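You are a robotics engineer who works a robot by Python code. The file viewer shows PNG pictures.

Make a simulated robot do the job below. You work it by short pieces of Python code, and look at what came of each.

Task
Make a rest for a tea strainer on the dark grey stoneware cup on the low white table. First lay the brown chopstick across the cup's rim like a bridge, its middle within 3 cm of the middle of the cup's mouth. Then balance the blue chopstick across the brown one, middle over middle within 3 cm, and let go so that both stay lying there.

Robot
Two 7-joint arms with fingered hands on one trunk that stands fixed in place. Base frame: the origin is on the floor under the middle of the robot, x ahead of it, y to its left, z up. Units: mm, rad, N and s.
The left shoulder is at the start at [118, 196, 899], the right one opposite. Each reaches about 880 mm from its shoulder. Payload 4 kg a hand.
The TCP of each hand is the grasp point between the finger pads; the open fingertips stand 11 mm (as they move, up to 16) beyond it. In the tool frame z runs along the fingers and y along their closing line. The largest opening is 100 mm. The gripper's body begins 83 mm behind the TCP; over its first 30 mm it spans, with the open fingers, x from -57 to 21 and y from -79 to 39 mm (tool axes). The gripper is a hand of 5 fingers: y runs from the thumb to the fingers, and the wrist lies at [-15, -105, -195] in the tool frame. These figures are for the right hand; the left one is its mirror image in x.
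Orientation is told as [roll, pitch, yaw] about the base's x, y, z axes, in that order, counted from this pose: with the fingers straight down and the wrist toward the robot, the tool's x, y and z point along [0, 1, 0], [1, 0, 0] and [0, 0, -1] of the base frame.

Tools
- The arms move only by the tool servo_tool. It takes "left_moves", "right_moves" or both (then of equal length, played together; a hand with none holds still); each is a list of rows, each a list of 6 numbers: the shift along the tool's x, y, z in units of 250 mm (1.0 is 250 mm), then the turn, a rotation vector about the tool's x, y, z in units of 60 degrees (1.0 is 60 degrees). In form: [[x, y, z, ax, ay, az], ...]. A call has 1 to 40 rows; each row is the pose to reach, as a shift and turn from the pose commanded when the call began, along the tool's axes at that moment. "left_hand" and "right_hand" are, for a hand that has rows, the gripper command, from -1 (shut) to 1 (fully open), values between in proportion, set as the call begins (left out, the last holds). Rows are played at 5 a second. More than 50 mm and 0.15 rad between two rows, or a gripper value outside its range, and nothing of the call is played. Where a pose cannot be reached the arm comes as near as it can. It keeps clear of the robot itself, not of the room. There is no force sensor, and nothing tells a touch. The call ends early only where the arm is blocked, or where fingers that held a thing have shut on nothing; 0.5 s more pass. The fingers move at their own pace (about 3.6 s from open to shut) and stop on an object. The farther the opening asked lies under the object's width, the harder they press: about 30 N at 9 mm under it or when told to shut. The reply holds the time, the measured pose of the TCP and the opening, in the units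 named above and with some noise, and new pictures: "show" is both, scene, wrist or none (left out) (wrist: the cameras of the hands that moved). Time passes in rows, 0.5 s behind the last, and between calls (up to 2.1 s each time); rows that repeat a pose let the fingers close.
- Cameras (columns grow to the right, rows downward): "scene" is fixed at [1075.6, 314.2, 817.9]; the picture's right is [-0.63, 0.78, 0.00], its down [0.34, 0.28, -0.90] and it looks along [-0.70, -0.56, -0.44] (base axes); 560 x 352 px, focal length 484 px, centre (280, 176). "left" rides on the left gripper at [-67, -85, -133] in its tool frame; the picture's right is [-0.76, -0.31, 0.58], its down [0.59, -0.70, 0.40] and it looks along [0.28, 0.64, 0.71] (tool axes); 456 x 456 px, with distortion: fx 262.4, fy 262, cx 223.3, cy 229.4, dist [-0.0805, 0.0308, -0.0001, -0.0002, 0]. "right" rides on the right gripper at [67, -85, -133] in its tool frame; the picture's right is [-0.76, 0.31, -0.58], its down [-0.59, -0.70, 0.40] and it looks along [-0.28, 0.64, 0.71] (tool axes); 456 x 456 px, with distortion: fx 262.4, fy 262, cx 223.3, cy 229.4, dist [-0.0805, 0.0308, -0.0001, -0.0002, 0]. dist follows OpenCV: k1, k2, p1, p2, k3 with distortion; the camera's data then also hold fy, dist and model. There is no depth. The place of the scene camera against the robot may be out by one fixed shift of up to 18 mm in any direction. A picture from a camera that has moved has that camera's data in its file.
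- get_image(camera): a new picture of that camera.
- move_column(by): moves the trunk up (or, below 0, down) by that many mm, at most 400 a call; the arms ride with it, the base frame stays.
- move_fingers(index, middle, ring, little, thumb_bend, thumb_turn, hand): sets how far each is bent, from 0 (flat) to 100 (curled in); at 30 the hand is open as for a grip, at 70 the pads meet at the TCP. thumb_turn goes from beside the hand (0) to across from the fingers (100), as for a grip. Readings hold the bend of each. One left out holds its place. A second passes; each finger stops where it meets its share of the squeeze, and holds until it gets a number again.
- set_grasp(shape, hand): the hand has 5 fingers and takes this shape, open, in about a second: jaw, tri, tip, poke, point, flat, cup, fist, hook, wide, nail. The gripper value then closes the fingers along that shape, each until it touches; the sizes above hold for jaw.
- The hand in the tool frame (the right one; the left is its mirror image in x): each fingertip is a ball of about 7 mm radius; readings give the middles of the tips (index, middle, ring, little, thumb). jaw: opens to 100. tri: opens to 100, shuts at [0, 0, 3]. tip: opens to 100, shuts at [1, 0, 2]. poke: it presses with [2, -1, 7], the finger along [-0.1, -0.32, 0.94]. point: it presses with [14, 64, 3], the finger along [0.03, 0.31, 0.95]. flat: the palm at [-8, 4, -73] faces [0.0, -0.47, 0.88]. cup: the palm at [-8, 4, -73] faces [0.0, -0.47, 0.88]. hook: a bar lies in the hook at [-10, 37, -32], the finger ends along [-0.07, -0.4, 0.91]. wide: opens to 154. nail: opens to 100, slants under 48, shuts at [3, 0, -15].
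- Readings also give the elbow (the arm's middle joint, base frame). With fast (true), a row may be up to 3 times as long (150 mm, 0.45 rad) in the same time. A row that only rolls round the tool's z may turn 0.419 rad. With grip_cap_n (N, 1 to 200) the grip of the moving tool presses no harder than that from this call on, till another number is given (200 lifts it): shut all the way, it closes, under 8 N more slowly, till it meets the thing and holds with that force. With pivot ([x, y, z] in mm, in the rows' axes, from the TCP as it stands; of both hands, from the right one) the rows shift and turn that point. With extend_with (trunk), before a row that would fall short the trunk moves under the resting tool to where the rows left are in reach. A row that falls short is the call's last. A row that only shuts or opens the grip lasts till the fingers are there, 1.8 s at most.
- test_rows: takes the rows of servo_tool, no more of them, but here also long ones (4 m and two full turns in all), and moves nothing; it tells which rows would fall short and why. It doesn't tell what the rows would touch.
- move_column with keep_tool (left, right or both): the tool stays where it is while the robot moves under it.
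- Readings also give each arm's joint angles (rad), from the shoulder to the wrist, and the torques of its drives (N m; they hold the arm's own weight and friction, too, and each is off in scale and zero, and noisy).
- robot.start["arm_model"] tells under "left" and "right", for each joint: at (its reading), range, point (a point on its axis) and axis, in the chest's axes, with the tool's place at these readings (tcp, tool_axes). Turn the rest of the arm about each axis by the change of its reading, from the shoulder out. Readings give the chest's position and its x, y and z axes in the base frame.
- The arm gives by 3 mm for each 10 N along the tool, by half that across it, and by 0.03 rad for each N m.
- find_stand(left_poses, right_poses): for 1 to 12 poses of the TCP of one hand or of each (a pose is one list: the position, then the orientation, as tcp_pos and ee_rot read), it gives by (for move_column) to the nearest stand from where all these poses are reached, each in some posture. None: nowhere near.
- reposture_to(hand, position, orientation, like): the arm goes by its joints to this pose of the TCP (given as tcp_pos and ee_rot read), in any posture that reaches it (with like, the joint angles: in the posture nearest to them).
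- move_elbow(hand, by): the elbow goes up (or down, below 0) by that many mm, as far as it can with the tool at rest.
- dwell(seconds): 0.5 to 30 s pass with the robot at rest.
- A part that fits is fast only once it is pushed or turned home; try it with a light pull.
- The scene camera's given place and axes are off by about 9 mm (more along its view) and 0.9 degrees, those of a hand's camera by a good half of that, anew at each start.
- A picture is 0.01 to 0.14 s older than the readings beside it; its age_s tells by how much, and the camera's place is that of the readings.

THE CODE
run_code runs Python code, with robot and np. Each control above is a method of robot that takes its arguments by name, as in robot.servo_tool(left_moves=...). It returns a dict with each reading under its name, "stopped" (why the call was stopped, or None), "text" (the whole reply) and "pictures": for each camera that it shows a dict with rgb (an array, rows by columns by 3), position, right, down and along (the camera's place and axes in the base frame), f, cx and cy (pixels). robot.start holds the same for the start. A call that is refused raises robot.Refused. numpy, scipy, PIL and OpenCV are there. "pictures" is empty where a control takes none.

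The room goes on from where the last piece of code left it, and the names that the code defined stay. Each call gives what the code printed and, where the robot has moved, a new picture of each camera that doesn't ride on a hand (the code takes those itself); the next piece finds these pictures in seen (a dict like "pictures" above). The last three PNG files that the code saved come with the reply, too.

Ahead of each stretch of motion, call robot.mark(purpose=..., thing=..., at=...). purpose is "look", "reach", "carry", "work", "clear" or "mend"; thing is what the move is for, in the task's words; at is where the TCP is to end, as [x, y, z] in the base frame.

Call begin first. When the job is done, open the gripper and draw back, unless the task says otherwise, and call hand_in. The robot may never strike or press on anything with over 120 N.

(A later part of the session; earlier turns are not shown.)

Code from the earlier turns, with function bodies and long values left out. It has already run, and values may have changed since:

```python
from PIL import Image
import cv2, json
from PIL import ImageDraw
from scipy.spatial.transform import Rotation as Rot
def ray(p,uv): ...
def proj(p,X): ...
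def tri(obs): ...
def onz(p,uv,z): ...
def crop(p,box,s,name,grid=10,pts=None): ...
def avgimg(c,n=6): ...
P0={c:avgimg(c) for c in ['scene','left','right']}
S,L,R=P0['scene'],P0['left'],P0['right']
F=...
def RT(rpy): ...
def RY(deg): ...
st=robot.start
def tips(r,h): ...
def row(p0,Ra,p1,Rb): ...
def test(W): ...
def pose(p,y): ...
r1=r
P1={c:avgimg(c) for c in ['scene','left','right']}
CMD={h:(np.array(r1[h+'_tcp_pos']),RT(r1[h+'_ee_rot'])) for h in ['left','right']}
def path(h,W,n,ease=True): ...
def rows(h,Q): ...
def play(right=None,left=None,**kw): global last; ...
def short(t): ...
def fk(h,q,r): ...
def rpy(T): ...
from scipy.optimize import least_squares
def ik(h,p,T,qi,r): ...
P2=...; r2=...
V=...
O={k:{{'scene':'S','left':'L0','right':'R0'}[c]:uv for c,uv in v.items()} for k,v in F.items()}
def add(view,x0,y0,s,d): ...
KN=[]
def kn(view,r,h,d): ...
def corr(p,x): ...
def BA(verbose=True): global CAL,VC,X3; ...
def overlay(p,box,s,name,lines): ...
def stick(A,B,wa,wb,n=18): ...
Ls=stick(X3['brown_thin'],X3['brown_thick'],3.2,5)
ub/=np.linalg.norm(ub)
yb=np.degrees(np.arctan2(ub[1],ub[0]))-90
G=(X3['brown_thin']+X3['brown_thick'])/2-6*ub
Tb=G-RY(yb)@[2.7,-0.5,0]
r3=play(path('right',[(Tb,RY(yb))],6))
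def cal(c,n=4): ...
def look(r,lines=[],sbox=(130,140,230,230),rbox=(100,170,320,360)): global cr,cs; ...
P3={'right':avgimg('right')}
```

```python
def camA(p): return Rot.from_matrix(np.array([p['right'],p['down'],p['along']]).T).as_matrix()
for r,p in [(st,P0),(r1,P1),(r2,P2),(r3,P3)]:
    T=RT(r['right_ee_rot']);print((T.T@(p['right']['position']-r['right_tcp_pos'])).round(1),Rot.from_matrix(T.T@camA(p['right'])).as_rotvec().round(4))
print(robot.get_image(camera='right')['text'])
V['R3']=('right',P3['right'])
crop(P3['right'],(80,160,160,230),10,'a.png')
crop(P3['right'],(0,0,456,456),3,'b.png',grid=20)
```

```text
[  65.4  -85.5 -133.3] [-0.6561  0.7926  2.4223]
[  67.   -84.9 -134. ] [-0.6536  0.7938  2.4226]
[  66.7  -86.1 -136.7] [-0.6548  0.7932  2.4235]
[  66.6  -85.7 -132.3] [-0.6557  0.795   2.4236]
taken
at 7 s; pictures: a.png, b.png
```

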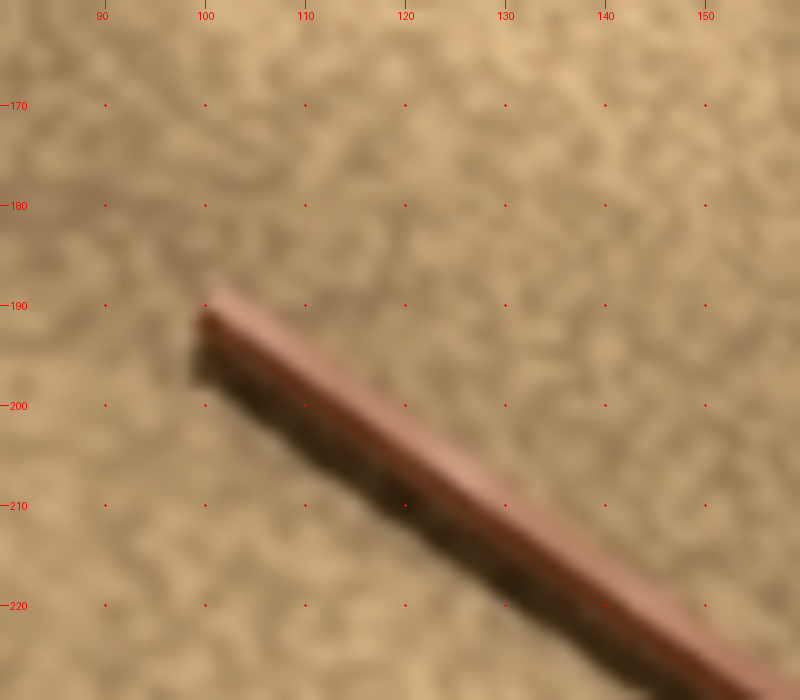

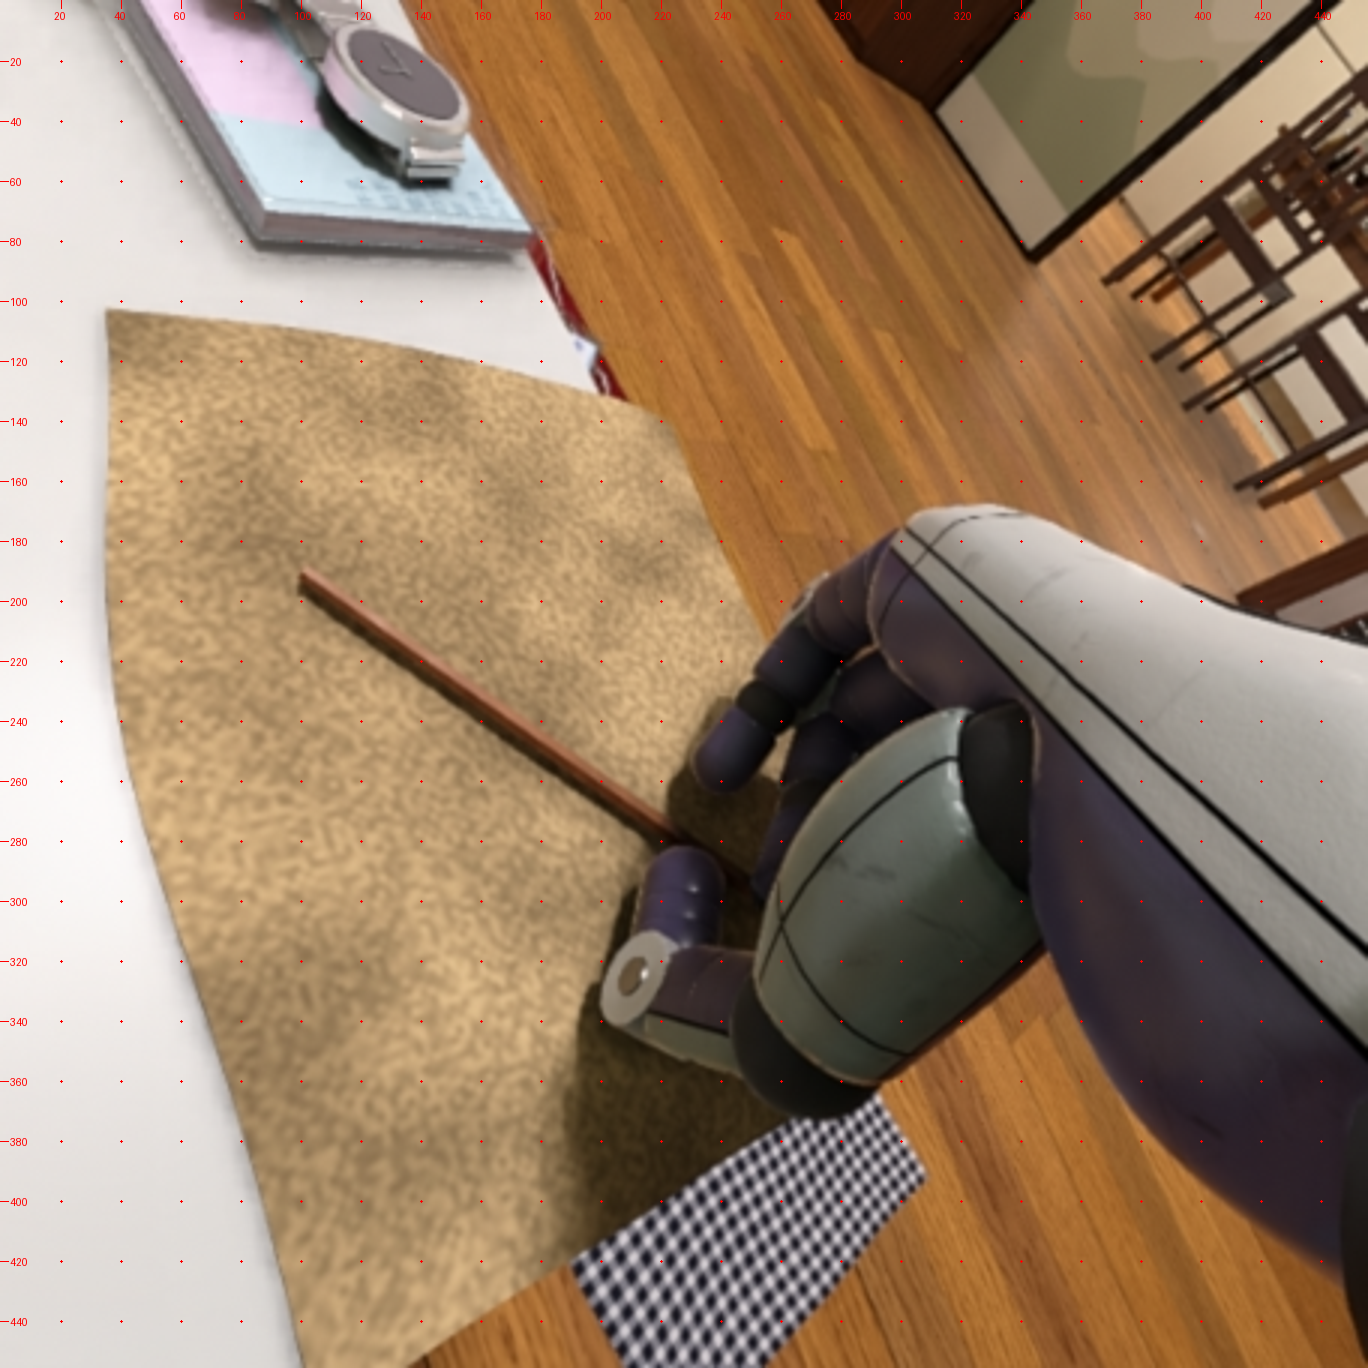

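```python
ST={}  # stop -> dict(hand,p,R,sig)
MOFF={'right':np.array([67,-85,-133.]),'left':np.array([-67,-85,-133.])}
MROT={'right':Rot.from_rotvec([-0.6551,0.7937,2.423]).as_matrix(),'left':RT(r1['left_ee_rot']).T@camA(P1['left'])}
def addstop(name,h,r,p):
    T=Rot.from_matrix([RT(r[h+'_ee_rot']),camA(p)@MROT[h].T]).mean().as_matrix()
    pos=(np.array(r[h+'_tcp_pos'])+p['position']-T@MOFF[h])/2
    ST[name]=dict(h=h,p=pos,R=T,tips=np.array(r[h+'_fingertips']),pic=p)
    V[name]=(h,p)
for n,r,p in [('0',st,P0),('1',r1,P1),('2',r2,P2)]:
    addstop('L'+n,'left',r,p['left']);addstop('R'+n,'right',r,p['right'])
addstop('R3','right',r3,P3['right'])
add('R3',0,0,3,dict(cloth1=(105,308),cloth3=(672,419),book=(263,210)));O['brown_thin']['R3']=(100.3,191.3);O['brown_thin']['R2']=(93.6,222.4)
KN=[]
def kn(view,stop,d):
    for i,uv in d.items(): KN.append((view,stop,i,uv))
kn('S','R2',{0:(166.5,164.8),4:(183.5,165.8)})
kn('S','R3',{0:(166.8,184.5),4:(183.5,185.3)})
kn('S','R1',{0:(207.5,115),4:(246.5,97.8)})
kn('S','L1',{0:(358.7,158.6),1:(368.8,165.3),2:(378.9,165.7),3:(391.5,154.5)})
kn('S','R0',{0:(204.7,46.5),1:(198,47.3),4:(244.8,39)})
kn('S','L0',{0:(365.5,78.7),1:(376.6,84.3),2:(387.7,83.8),3:(402.7,68.3)})
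kn('R2','R2',{0:(240.5,254.5),4:(227,295.5)})
kn('R0','R0',{0:(239.5,218.3),1:(253.3,231.8),2:(271,241.5),4:(188,372)})
kn('L0','L0',{0:(210,213.3),1:(196,227),2:(177.5,236.3),4:(266,370)})
LINK=[('R2','R3',Tb-np.array(r2['right_tcp_pos']))]
def mkcam(h,pos,T,pic,c):
    q=dict(pic);q['position']=pos+T@MOFF[h];q['right'],q['down'],q['along']=(T@MROT[h]).T
    return corr(q,c)
def BA(verbose=True):
    global CAL,X3,VC,TP
    cams=['scene','left','right'];vs=list(ST);ks=[k for k in O if len(O[k])>1]
    X0=np.array([tri([(V[v][1],uv) for v,uv in O[k].items()])[0] for k in ks]);n0=18+6*len(vs)
    def un(x):
        c={n:x[6*i:6*i+6] for i,n in enumerate(cams)};d=x[18:n0].reshape(-1,6)
        tp={v:(ST[v]['p']+d[i,:3],Rot.from_rotvec(d[i,3:]).as_matrix()@ST[v]['R']) for i,v in enumerate(vs)}
        vc={v:mkcam(ST[v]['h'],*tp[v],ST[v]['pic'],c[ST[v]['h']]) for v in vs};vc['S']=corr(S,c['scene'])
        return c,d,vc,tp,x[n0:].reshape(-1,3)
    def f(x):
        c,d,vc,tp,X=un(x);res=[]
        for v in vc:
            idx=[i for i,k in enumerate(ks) if v in O[k]]
            if idx: res.append(((proj(vc[v],X[idx])-np.array([O[ks[i]][v] for i in idx]))/0.5).ravel())
            K=[k for k in KN if k[0]==v]
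            if K: res.append(((proj(vc[v],[tp[s][0]+tp[s][1]@ST[s]['tips'][i] for _,s,i,_ in K])-np.array([k[3] for k in K]))/(0.6 if v=='S' else 1.2)).ravel())
        res.append(c['scene']/[12,12,14,.012,.012,.012])
        for n in cams[1:]: res.append(c[n]/[3,3,4,.007,.007,.007])
        res.append((d/[.75,.75,.75,.001,.001,.001]).ravel())
        for a,b,dd in LINK: res.append((tp[b][0]-tp[a][0]-dd)/0.7)
        return np.concatenate(res)
    s=least_squares(f,np.r_[np.zeros(n0),X0.ravel()],loss='soft_l1',x_scale='jac',max_nfev=30)
    CAL,d,VC,TP,X=un(s.x);X3=dict(zip(ks,X))
    sd=np.sqrt(np.diag(np.linalg.inv(s.jac.T@s.jac)))[n0:].reshape(-1,3)
    for n in cams: print(n,CAL[n].round(4))
    for k,e in zip(ks,sd):
        if verbose or k[:2] in('br','bl','cu'): print(k,X3[k].round(1),e.round(1),{v:round(float(np.linalg.norm(proj(VC[v],X3[k])-uv)),1) for v,uv in O[k].items()})
    print({v:TP[v][0].round(1).tolist() for v in vs[-3:]})
BA()
p,T=TP['R3'];print([(T.T@(X3[k]-p)).round(1) for k in['brown_thin','brown_thick']])
```

```text
scene [-10.975    2.7322  -2.4709  -0.0063   0.0086  -0.007 ]
left [-3.1971  0.2564  1.5435 -0.0107  0.0074 -0.0017]
right [ 0.1135 -1.2498 -3.6331  0.0005 -0.0015  0.0028]
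blue_thin [ 629.4 -200.8  372.3] [0.8 0.7 1. ] {'S': 0.3, 'L0': 0.3, 'R0': 0.1, 'R1': 0.6, 'L1': 0.0, 'L2': 0.5}
blue_thick [ 836.  -160.1  373.9] [1.3 1.1 1.3] {'S': 0.4, 'L0': 0.3, 'R0': 0.5, 'R1': 0.3, 'L1': 0.2}
brown_thin [ 640.9 -301.   373.7] [0.7 0.7 1. ] {'S': 0.3, 'L0': 0.1, 'R0': 0.5, 'R1': 0.3, 'L1': 0.2, 'R2': 0.1, 'R3': 0.1}
brown_thick [ 503.  -401.9  375.7] [1.1 1.  1.4] {'S': 0.5, 'R0': 0.8, 'R1': 0.5}
pen_tip [ 702.1 -255.5  374. ] [0.9 0.8 1.1] {'S': 0.4, 'L0': 0.3, 'R0': 0.1, 'R1': 0.5, 'L1': 0.3, 'L2': 0.3}
pen_end [ 816.5 -250.4  375.3] [1.1 1.1 1.2] {'S': 0.2, 'L0': 0.3, 'R0': 0.2, 'R1': 0.5, 'L1': 0.2, 'L2': 0.2}
cloth1 [ 703.9 -285.1  371.4] [0.8 0.8 1. ] {'S': 0.1, 'L0': 0.1, 'R0': 0.0, 'R1': 0.2, 'L1': 0.4, 'R2': 0.4, 'L2': 0.4, 'R3': 0.2}
cloth2 [ 519.2 -259.4  371.5] [0.7 0.7 1.1] {'S': 0.4, 'R0': 0.5, 'R1': 0.0, 'R2': 0.2}
cloth3 [ 684.6 -432.5  365.5] [1.4 1.5 1.7] {'R0': 0.9, 'R1': 0.2, 'R2': 0.9, 'R3': 0.5}
knob [866.3 -59.2 441.3] [1.4 1.1 1.3] {'S': 0.1, 'L0': 1.1, 'R0': 0.0, 'L1': 0.1, 'L2': 0.2}
spout [831.    8.1 429.8] [1.5 1.  1.3] {'S': 1.0, 'L0': 0.7, 'R0': 0.5, 'L1': 0.5, 'L2': 0.2}
cup [638.9   0.1 443.8] [1.  0.7 0.9] {'S': 0.2, 'L0': 0.1, 'L1': 0.3, 'L2': 0.2}
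book [ 728.3 -320.1  379.2] [0.9 0.9 1.1] {'S': 0.3, 'L0': 0.5, 'R0': 0.2, 'R1': 0.5, 'L1': 0.4, 'R2': 0.2, 'L2': 0.2, 'R3': 0.1}
handle [ 777.8 -106.4  421.5] [1.5 1.  1.4] {'L0': 0.4, 'R0': 0.3, 'L1': 0.2, 'L2': 0.3}
tape [ 864.  -202.1  380.4] [1.5 1.2 1.4] {'S': 1.0, 'L0': 0.1, 'R0': 0.6, 'R1': 0.4, 'L1': 0.1}
{'L2': [570.5, 249.6, 590.7], 'R2': [566.5, -351.1, 414.0], 'R3': [566.6, -356.7, 370.3]}
[array([92.8, -0.8, -3.4]), array([-78. ,  -1.2,  -5.3])]
at 7 s; pictures: none, as the robot has not moved
```

```python
CMD['right']=(TP['R3'][0].copy(),CMD['right'][1])
def rel(d=(0,0,0),n=2,tool=(0,0,0),**kw):
    p,T=CMD['right'];q=p+np.array(d,float)+T@np.array(tool,float)
    return play([(p+(q-p)*(i+1)/n,T) for i in range(n)],**kw)
r4=rel((0,0,-6.5),3,tool=(0,-0.4,0))
look(r4)
```

```text
stopped None cmd [ 566.3 -356.3  363.8]
t: 8.4
right_tcp_pos: [565.3, -357.0, 363.8]
right_ee_rot: [0.001, -0.002, -0.937]
right_finger_gap: 15.5
right_shape: nail
right_bend: [74.0, 91.0, 93.0, 96.0, 48.0, 100.0]
right_fingertips: [[2.5, 15.3, -15.3], [-9.1, -11.1, -32.5], [-24.0, -17.9, -41.2], [-32.9, -16.3, -49.4], [2.9, -16.4, -15.1]]
right_joint angles: [0.515, 0.63, -0.229, 1.97, 0.003, -1.616, 1.272]
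right_joint torques: [8.2, 8.39, 4.91, 5.68, -0.7, 0.27, -0.03]
right_elbow: [195.4, -395.1, 515.7]
right joints allow a turn about the tool's z of: [3.142, -4.363]
trunk travel left (down, up): [-2.0, 745.0]
chest position: [141.3, 0.6, 804.5]
chest axes: [[0.8826, -0.0001, -0.4702], [0.0001, 1.0, 0.0], [0.4702, 0.0, 0.8826]]
at 8 s; pictures: scene, a.png, b.png
```

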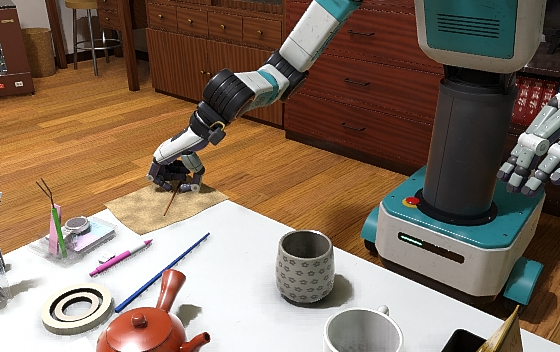

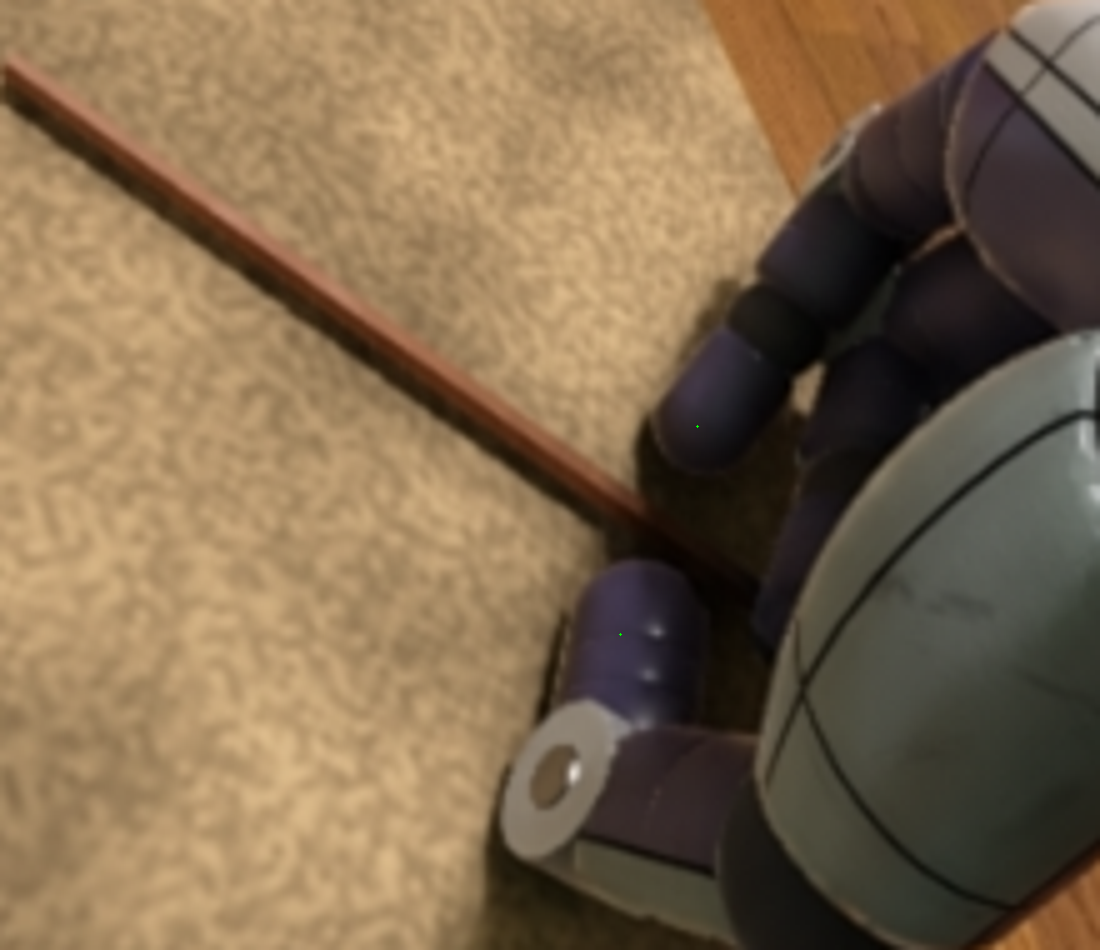

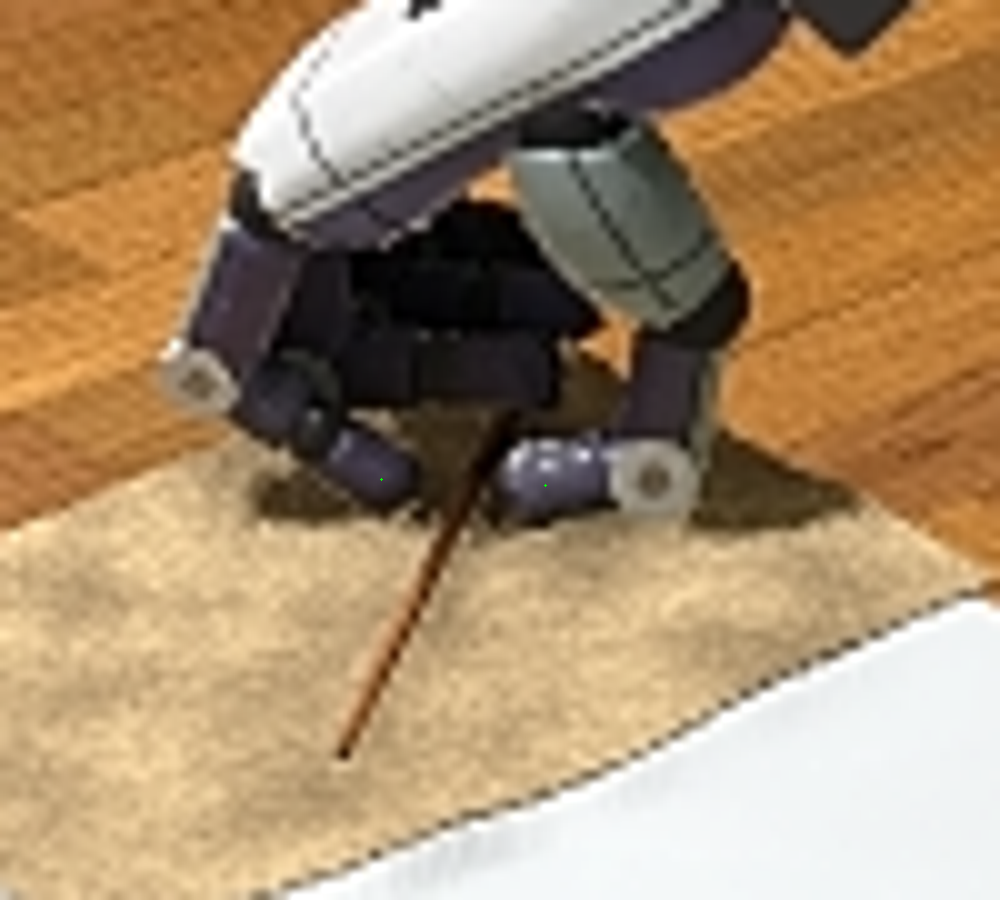

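```python
c4=cr
r5=rel((0,0,-2),1)
for r in (r2,r3,r4,r5): print(fk('right',r['right_joint angles'],r)[0].round(1))
look(r5)
def shift(a,b,box):
    x0,y0,x1,y1=box
    g=lambda p:cv2.cvtColor(p['rgb'],cv2.COLOR_RGB2GRAY)
    pts=np.array([[[(x0+x1)/2,(y0+y1)/2]]],np.float32)
    q,_,_=cv2.calcOpticalFlowPyrLK(g(a),g(b),pts,None,winSize=(x1-x0,y1-y0),maxLevel=2)
    return (q-pts).ravel().round(2)
print(shift(P3['right'],c4,(85,170,125,210)),shift(c4,cr,(85,170,125,210)))
```

```text
stopped None cmd [ 566.3 -356.3  361.8]
t: 9.1
right_tcp_pos: [566.1, -356.6, 363.3]
right_ee_rot: [0.003, 0.003, -0.938]
right_finger_gap: 15.5
right_shape: nail
right_bend: [74.0, 91.0, 93.0, 96.0, 47.0, 100.0]
right_fingertips: [[2.5, 15.3, -15.3], [-9.1, -11.1, -32.5], [-24.0, -17.9, -41.2], [-32.9, -16.3, -49.4], [1.6, -15.4, -15.5]]
right_joint angles: [0.517, 0.628, -0.227, 1.963, 0.01, -1.613, 1.271]
right_joint torques: [7.93, 6.93, 4.18, 4.38, -0.38, 0.19, -0.11]
right_elbow: [196.1, -392.9, 514.7]
right joints allow a turn about the tool's z of: [3.142, -4.363]
trunk travel left (down, up): [-2.0, 745.0]
chest position: [141.2, 0.7, 804.6]
chest axes: [[0.8827, -0.0001, -0.47], [0.0001, 1.0, -0.0001], [0.47, 0.0001, 0.8827]]
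[ 565.9 -350.1  413.3]
[ 566.5 -355.3  369.8]
[ 565.  -356.6  364.1]
[ 565.6 -356.4  362.7]
[ 0.54 -7.78] [0.13 0.03]
at 9 s; pictures: scene, a.png, b.png
```

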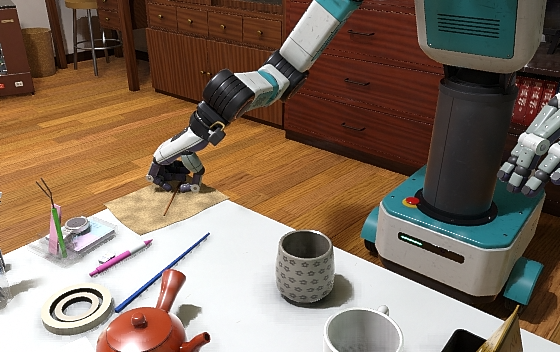

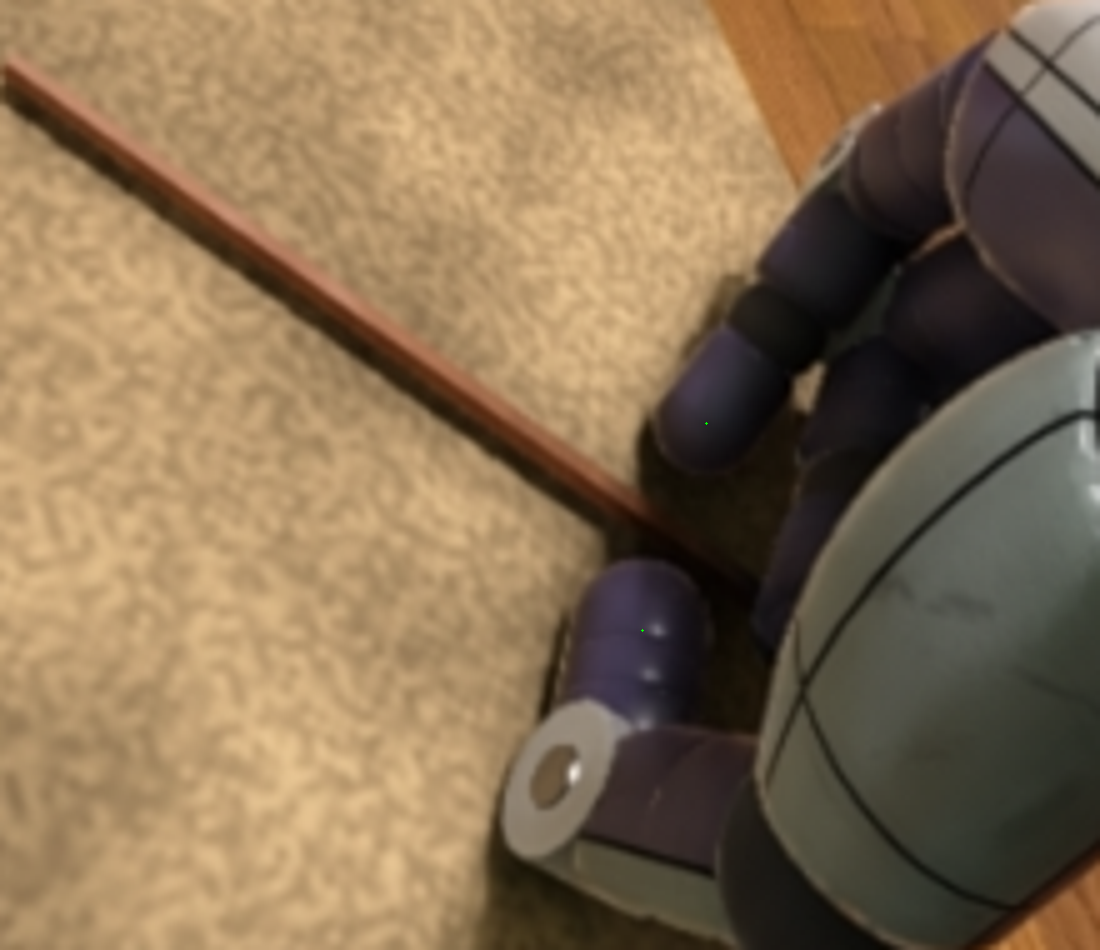

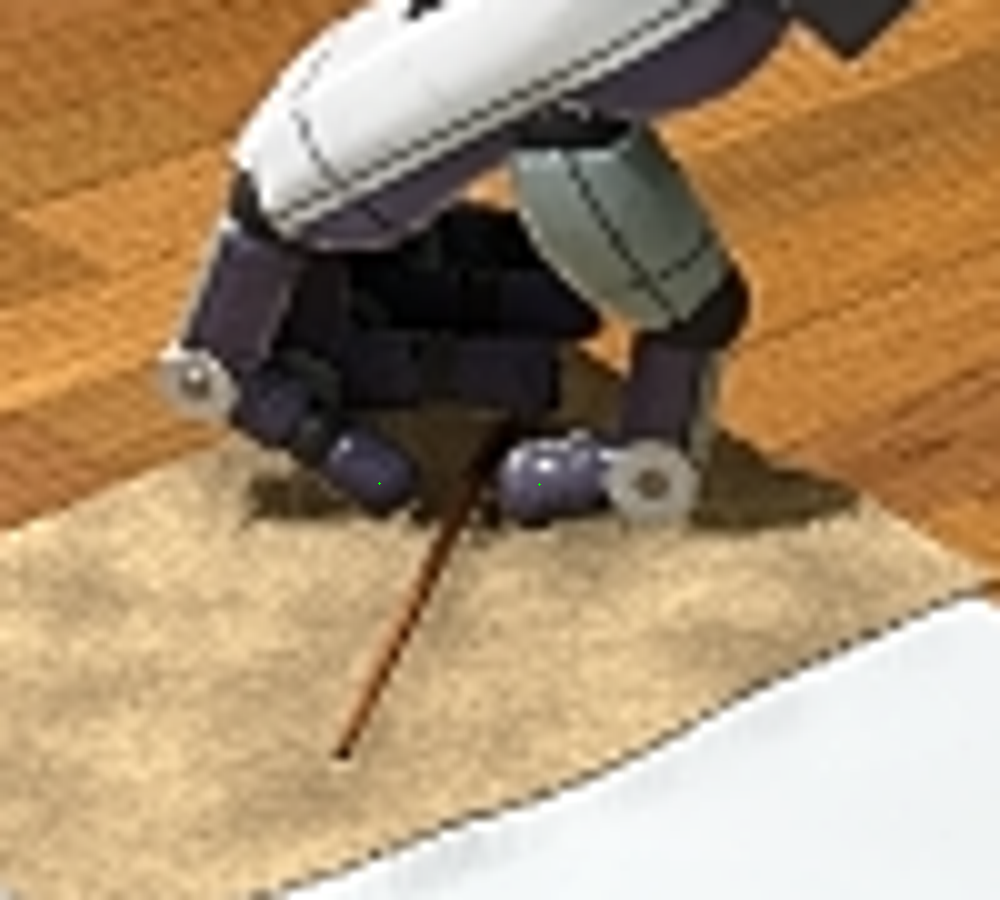

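```python
r6=rel(n=1,right_hand=-1,grip_cap_n=5)
look(r6)
```

```text
stopped None cmd [ 566.3 -356.3  361.8]
t: 10.6
right_tcp_pos: [565.0, -356.2, 361.6]
right_ee_rot: [0.003, 0.005, -0.938]
right_finger_gap: 0.0
right_shape: nail
right_bend: [79.0, 95.0, 96.0, 99.0, 47.0, 100.0]
right_fingertips: [[5.0, 5.3, -16.9], [-8.1, -14.0, -38.1], [-23.0, -18.1, -44.5], [-31.3, -16.5, -53.4], [1.9, -8.5, -16.1]]
right_joint angles: [0.515, 0.627, -0.227, 1.965, 0.009, -1.613, 1.271]
right_joint torques: [7.59, 7.53, 4.32, 4.96, -0.55, 0.19, -0.07]
right_elbow: [197.9, -394.7, 514.8]
right joints allow a turn about the tool's z of: [3.142, -4.363]
trunk travel left (down, up): [-2.0, 745.0]
chest position: [141.2, 0.6, 804.5]
chest axes: [[0.8826, -0.0001, -0.4701], [0.0001, 1.0, -0.0001], [0.4701, 0.0, 0.8826]]
at 11 s; pictures: scene, a.png, b.png
```

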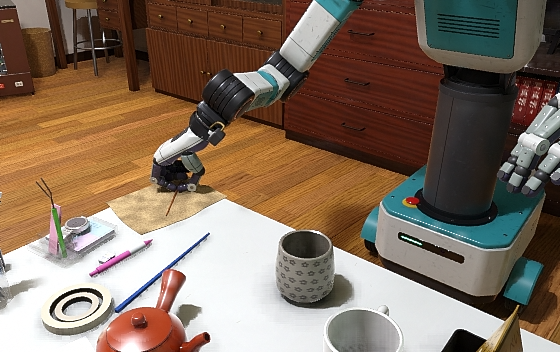

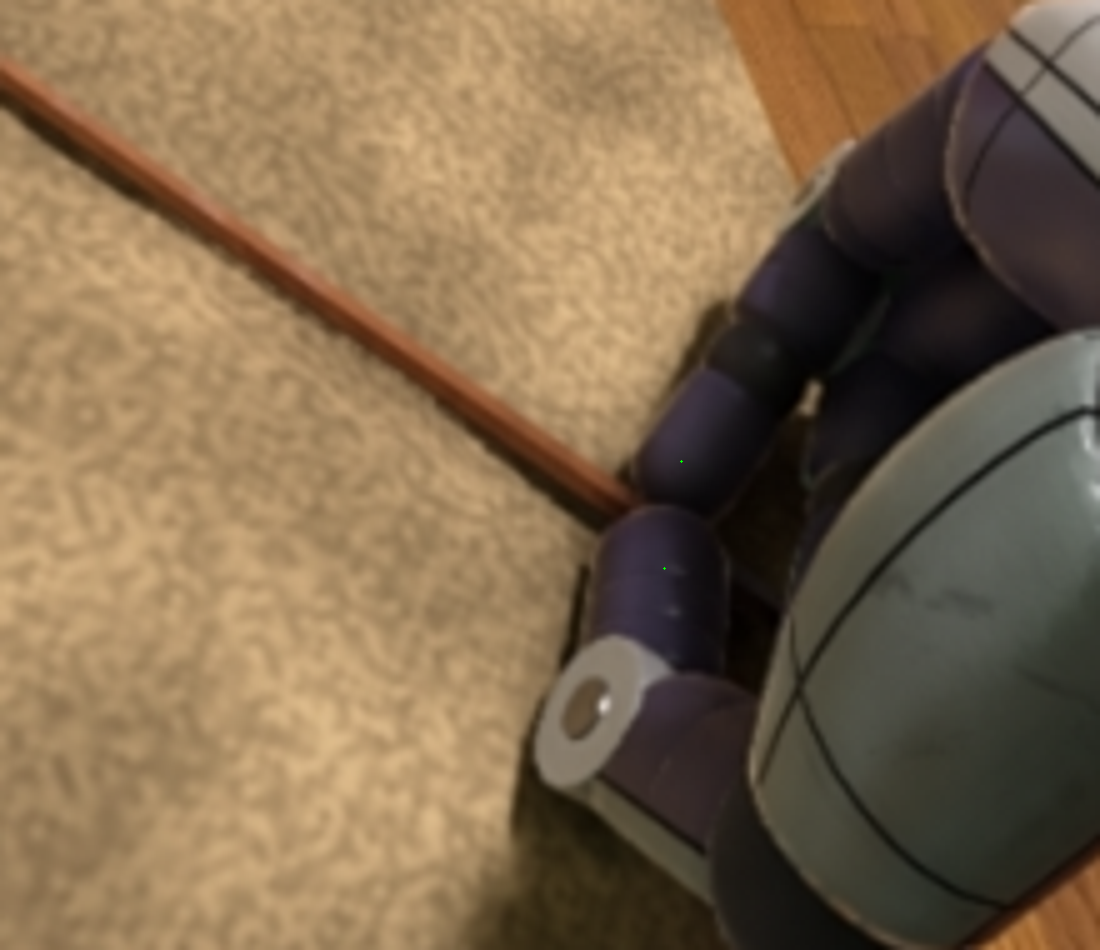

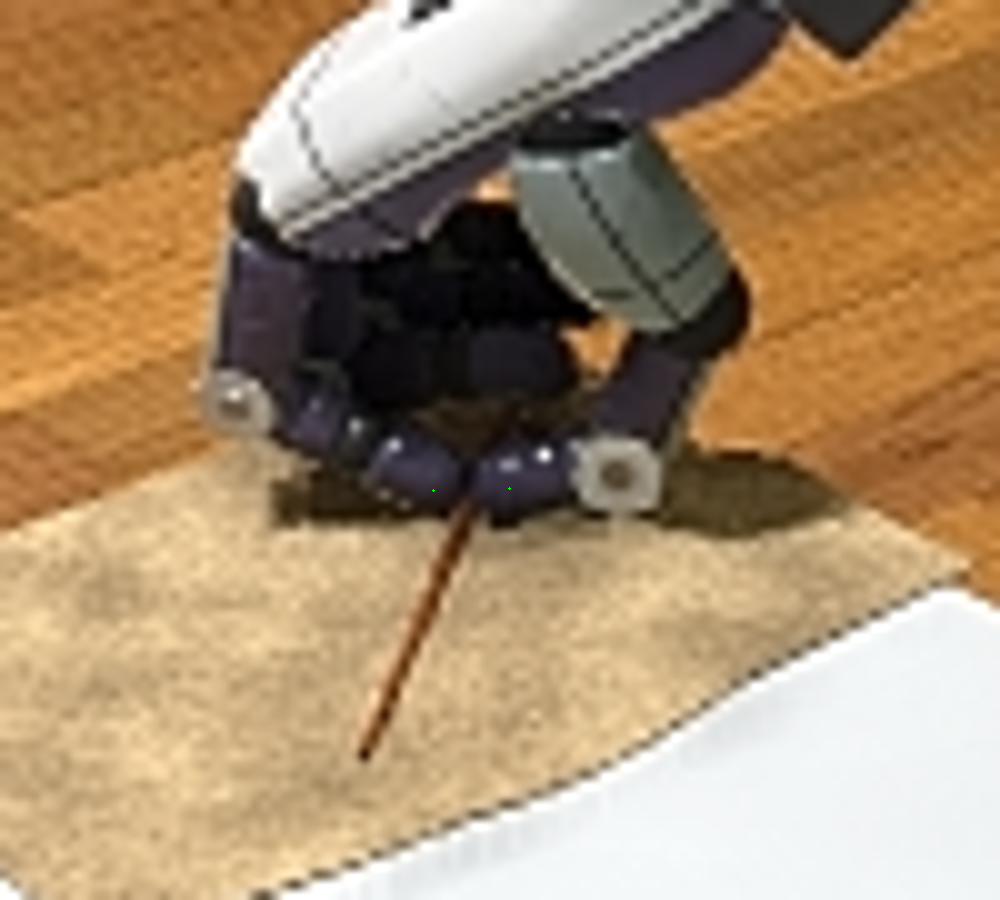

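```python
robot.mark(purpose="carry",thing="brown chopstick",at=[639,0,437])
r7=rel((0,0,24),3)
look(r7,sbox=(95,130,240,240),rbox=(60,140,320,360))
```

```text
stopped None cmd [ 566.3 -356.3  385.8]
t: 11.6
right_tcp_pos: [565.6, -356.5, 387.1]
right_ee_rot: [0.003, 0.005, -0.936]
right_finger_gap: 0.0
right_shape: nail
right_bend: [79.0, 100.0, 100.0, 100.0, 48.0, 100.0]
right_fingertips: [[5.8, 5.7, -16.3], [-8.6, -16.1, -46.0], [-23.2, -18.5, -52.4], [-31.8, -16.8, -59.7], [3.0, -7.7, -15.9]]
right_joint angles: [0.536, 0.637, -0.208, 2.016, 0.031, -1.679, 1.248]
right_joint torques: [9.11, 8.31, 4.84, 5.19, -0.67, 0.17, -0.07]
right_elbow: [202.7, -396.5, 519.8]
right joints allow a turn about the tool's z of: [0.524, -4.363]
trunk travel left (down, up): [-2.0, 745.0]
chest position: [141.3, 0.6, 804.5]
chest axes: [[0.8826, -0.0001, -0.4702], [0.0001, 1.0, 0.0], [0.4702, 0.0, 0.8826]]
at 12 s; pictures: scene, a.png, b.png
```

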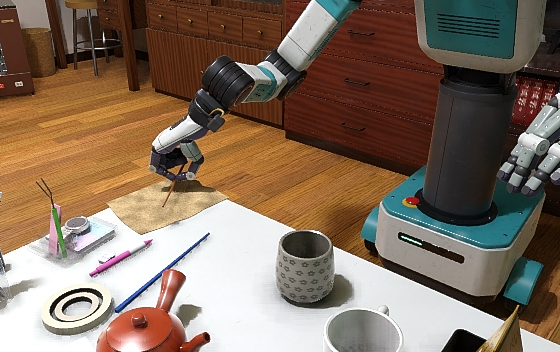

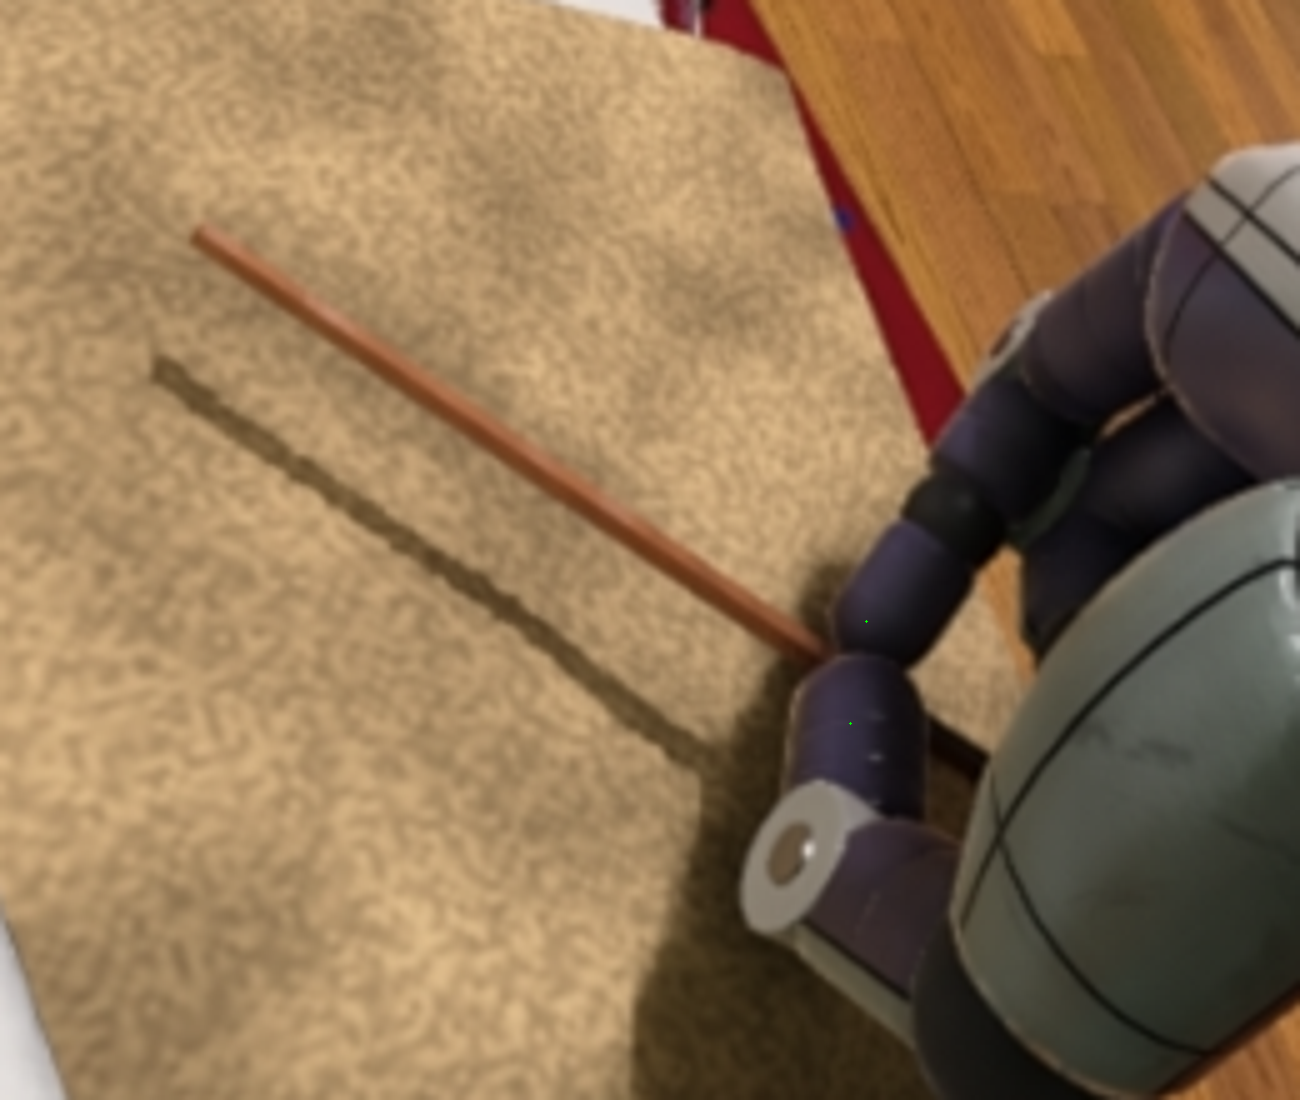

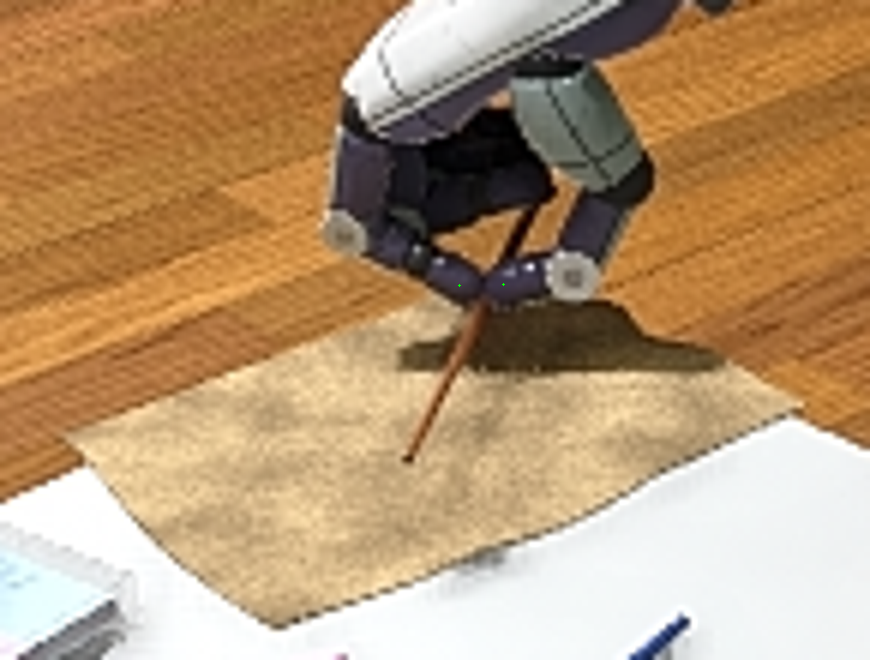

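```python
P7={'right':avgimg('right'),'scene':avgimg('scene')}
Ty=CMD['right'][1]
Q=path('right',[([575,-325,430],Ty),([612,-140,475],Ty),([639,0,453],Ty)],16)
r8=play(Q)
P8={c:avgimg(c) for c in ['scene','left','right']}
crop(P8['right'],(60,140,340,380),5,'a.png')
crop(P8['scene'],(240,180,370,310),9,'b.png')
crop(P8['left'],(290,80,456,220),8,'c.png')
```

```text
stopped None cmd [639.   0. 453.]
t: 15.4
right_tcp_pos: [637.6, 0.8, 455.7]
right_ee_rot: [0.001, 0.003, -0.938]
right_finger_gap: 0.0
right_shape: nail
right_bend: [79.0, 100.0, 100.0, 100.0, 48.0, 100.0]
right_fingertips: [[5.8, 5.7, -16.3], [-8.6, -16.1, -46.0], [-22.9, -19.0, -53.3], [-31.8, -16.8, -59.7], [3.0, -7.7, -15.9]]
right_joint angles: [0.979, -0.232, -0.585, 1.574, -0.618, -2.011, 1.262]
right_joint torques: [14.76, -7.32, 0.77, 5.72, -0.6, 0.31, -0.06]
right_elbow: [335.5, -100.6, 516.3]
right joints allow a turn about the tool's z of: [0.175, -4.887]
trunk travel left (down, up): [-2.0, 745.0]
chest position: [141.6, 0.7, 803.8]
chest axes: [[0.882, -0.0001, -0.4712], [0.0, 1.0, -0.0001], [0.4712, 0.0001, 0.882]]
at 15 s; pictures: scene, a.png, b.png, c.png
```

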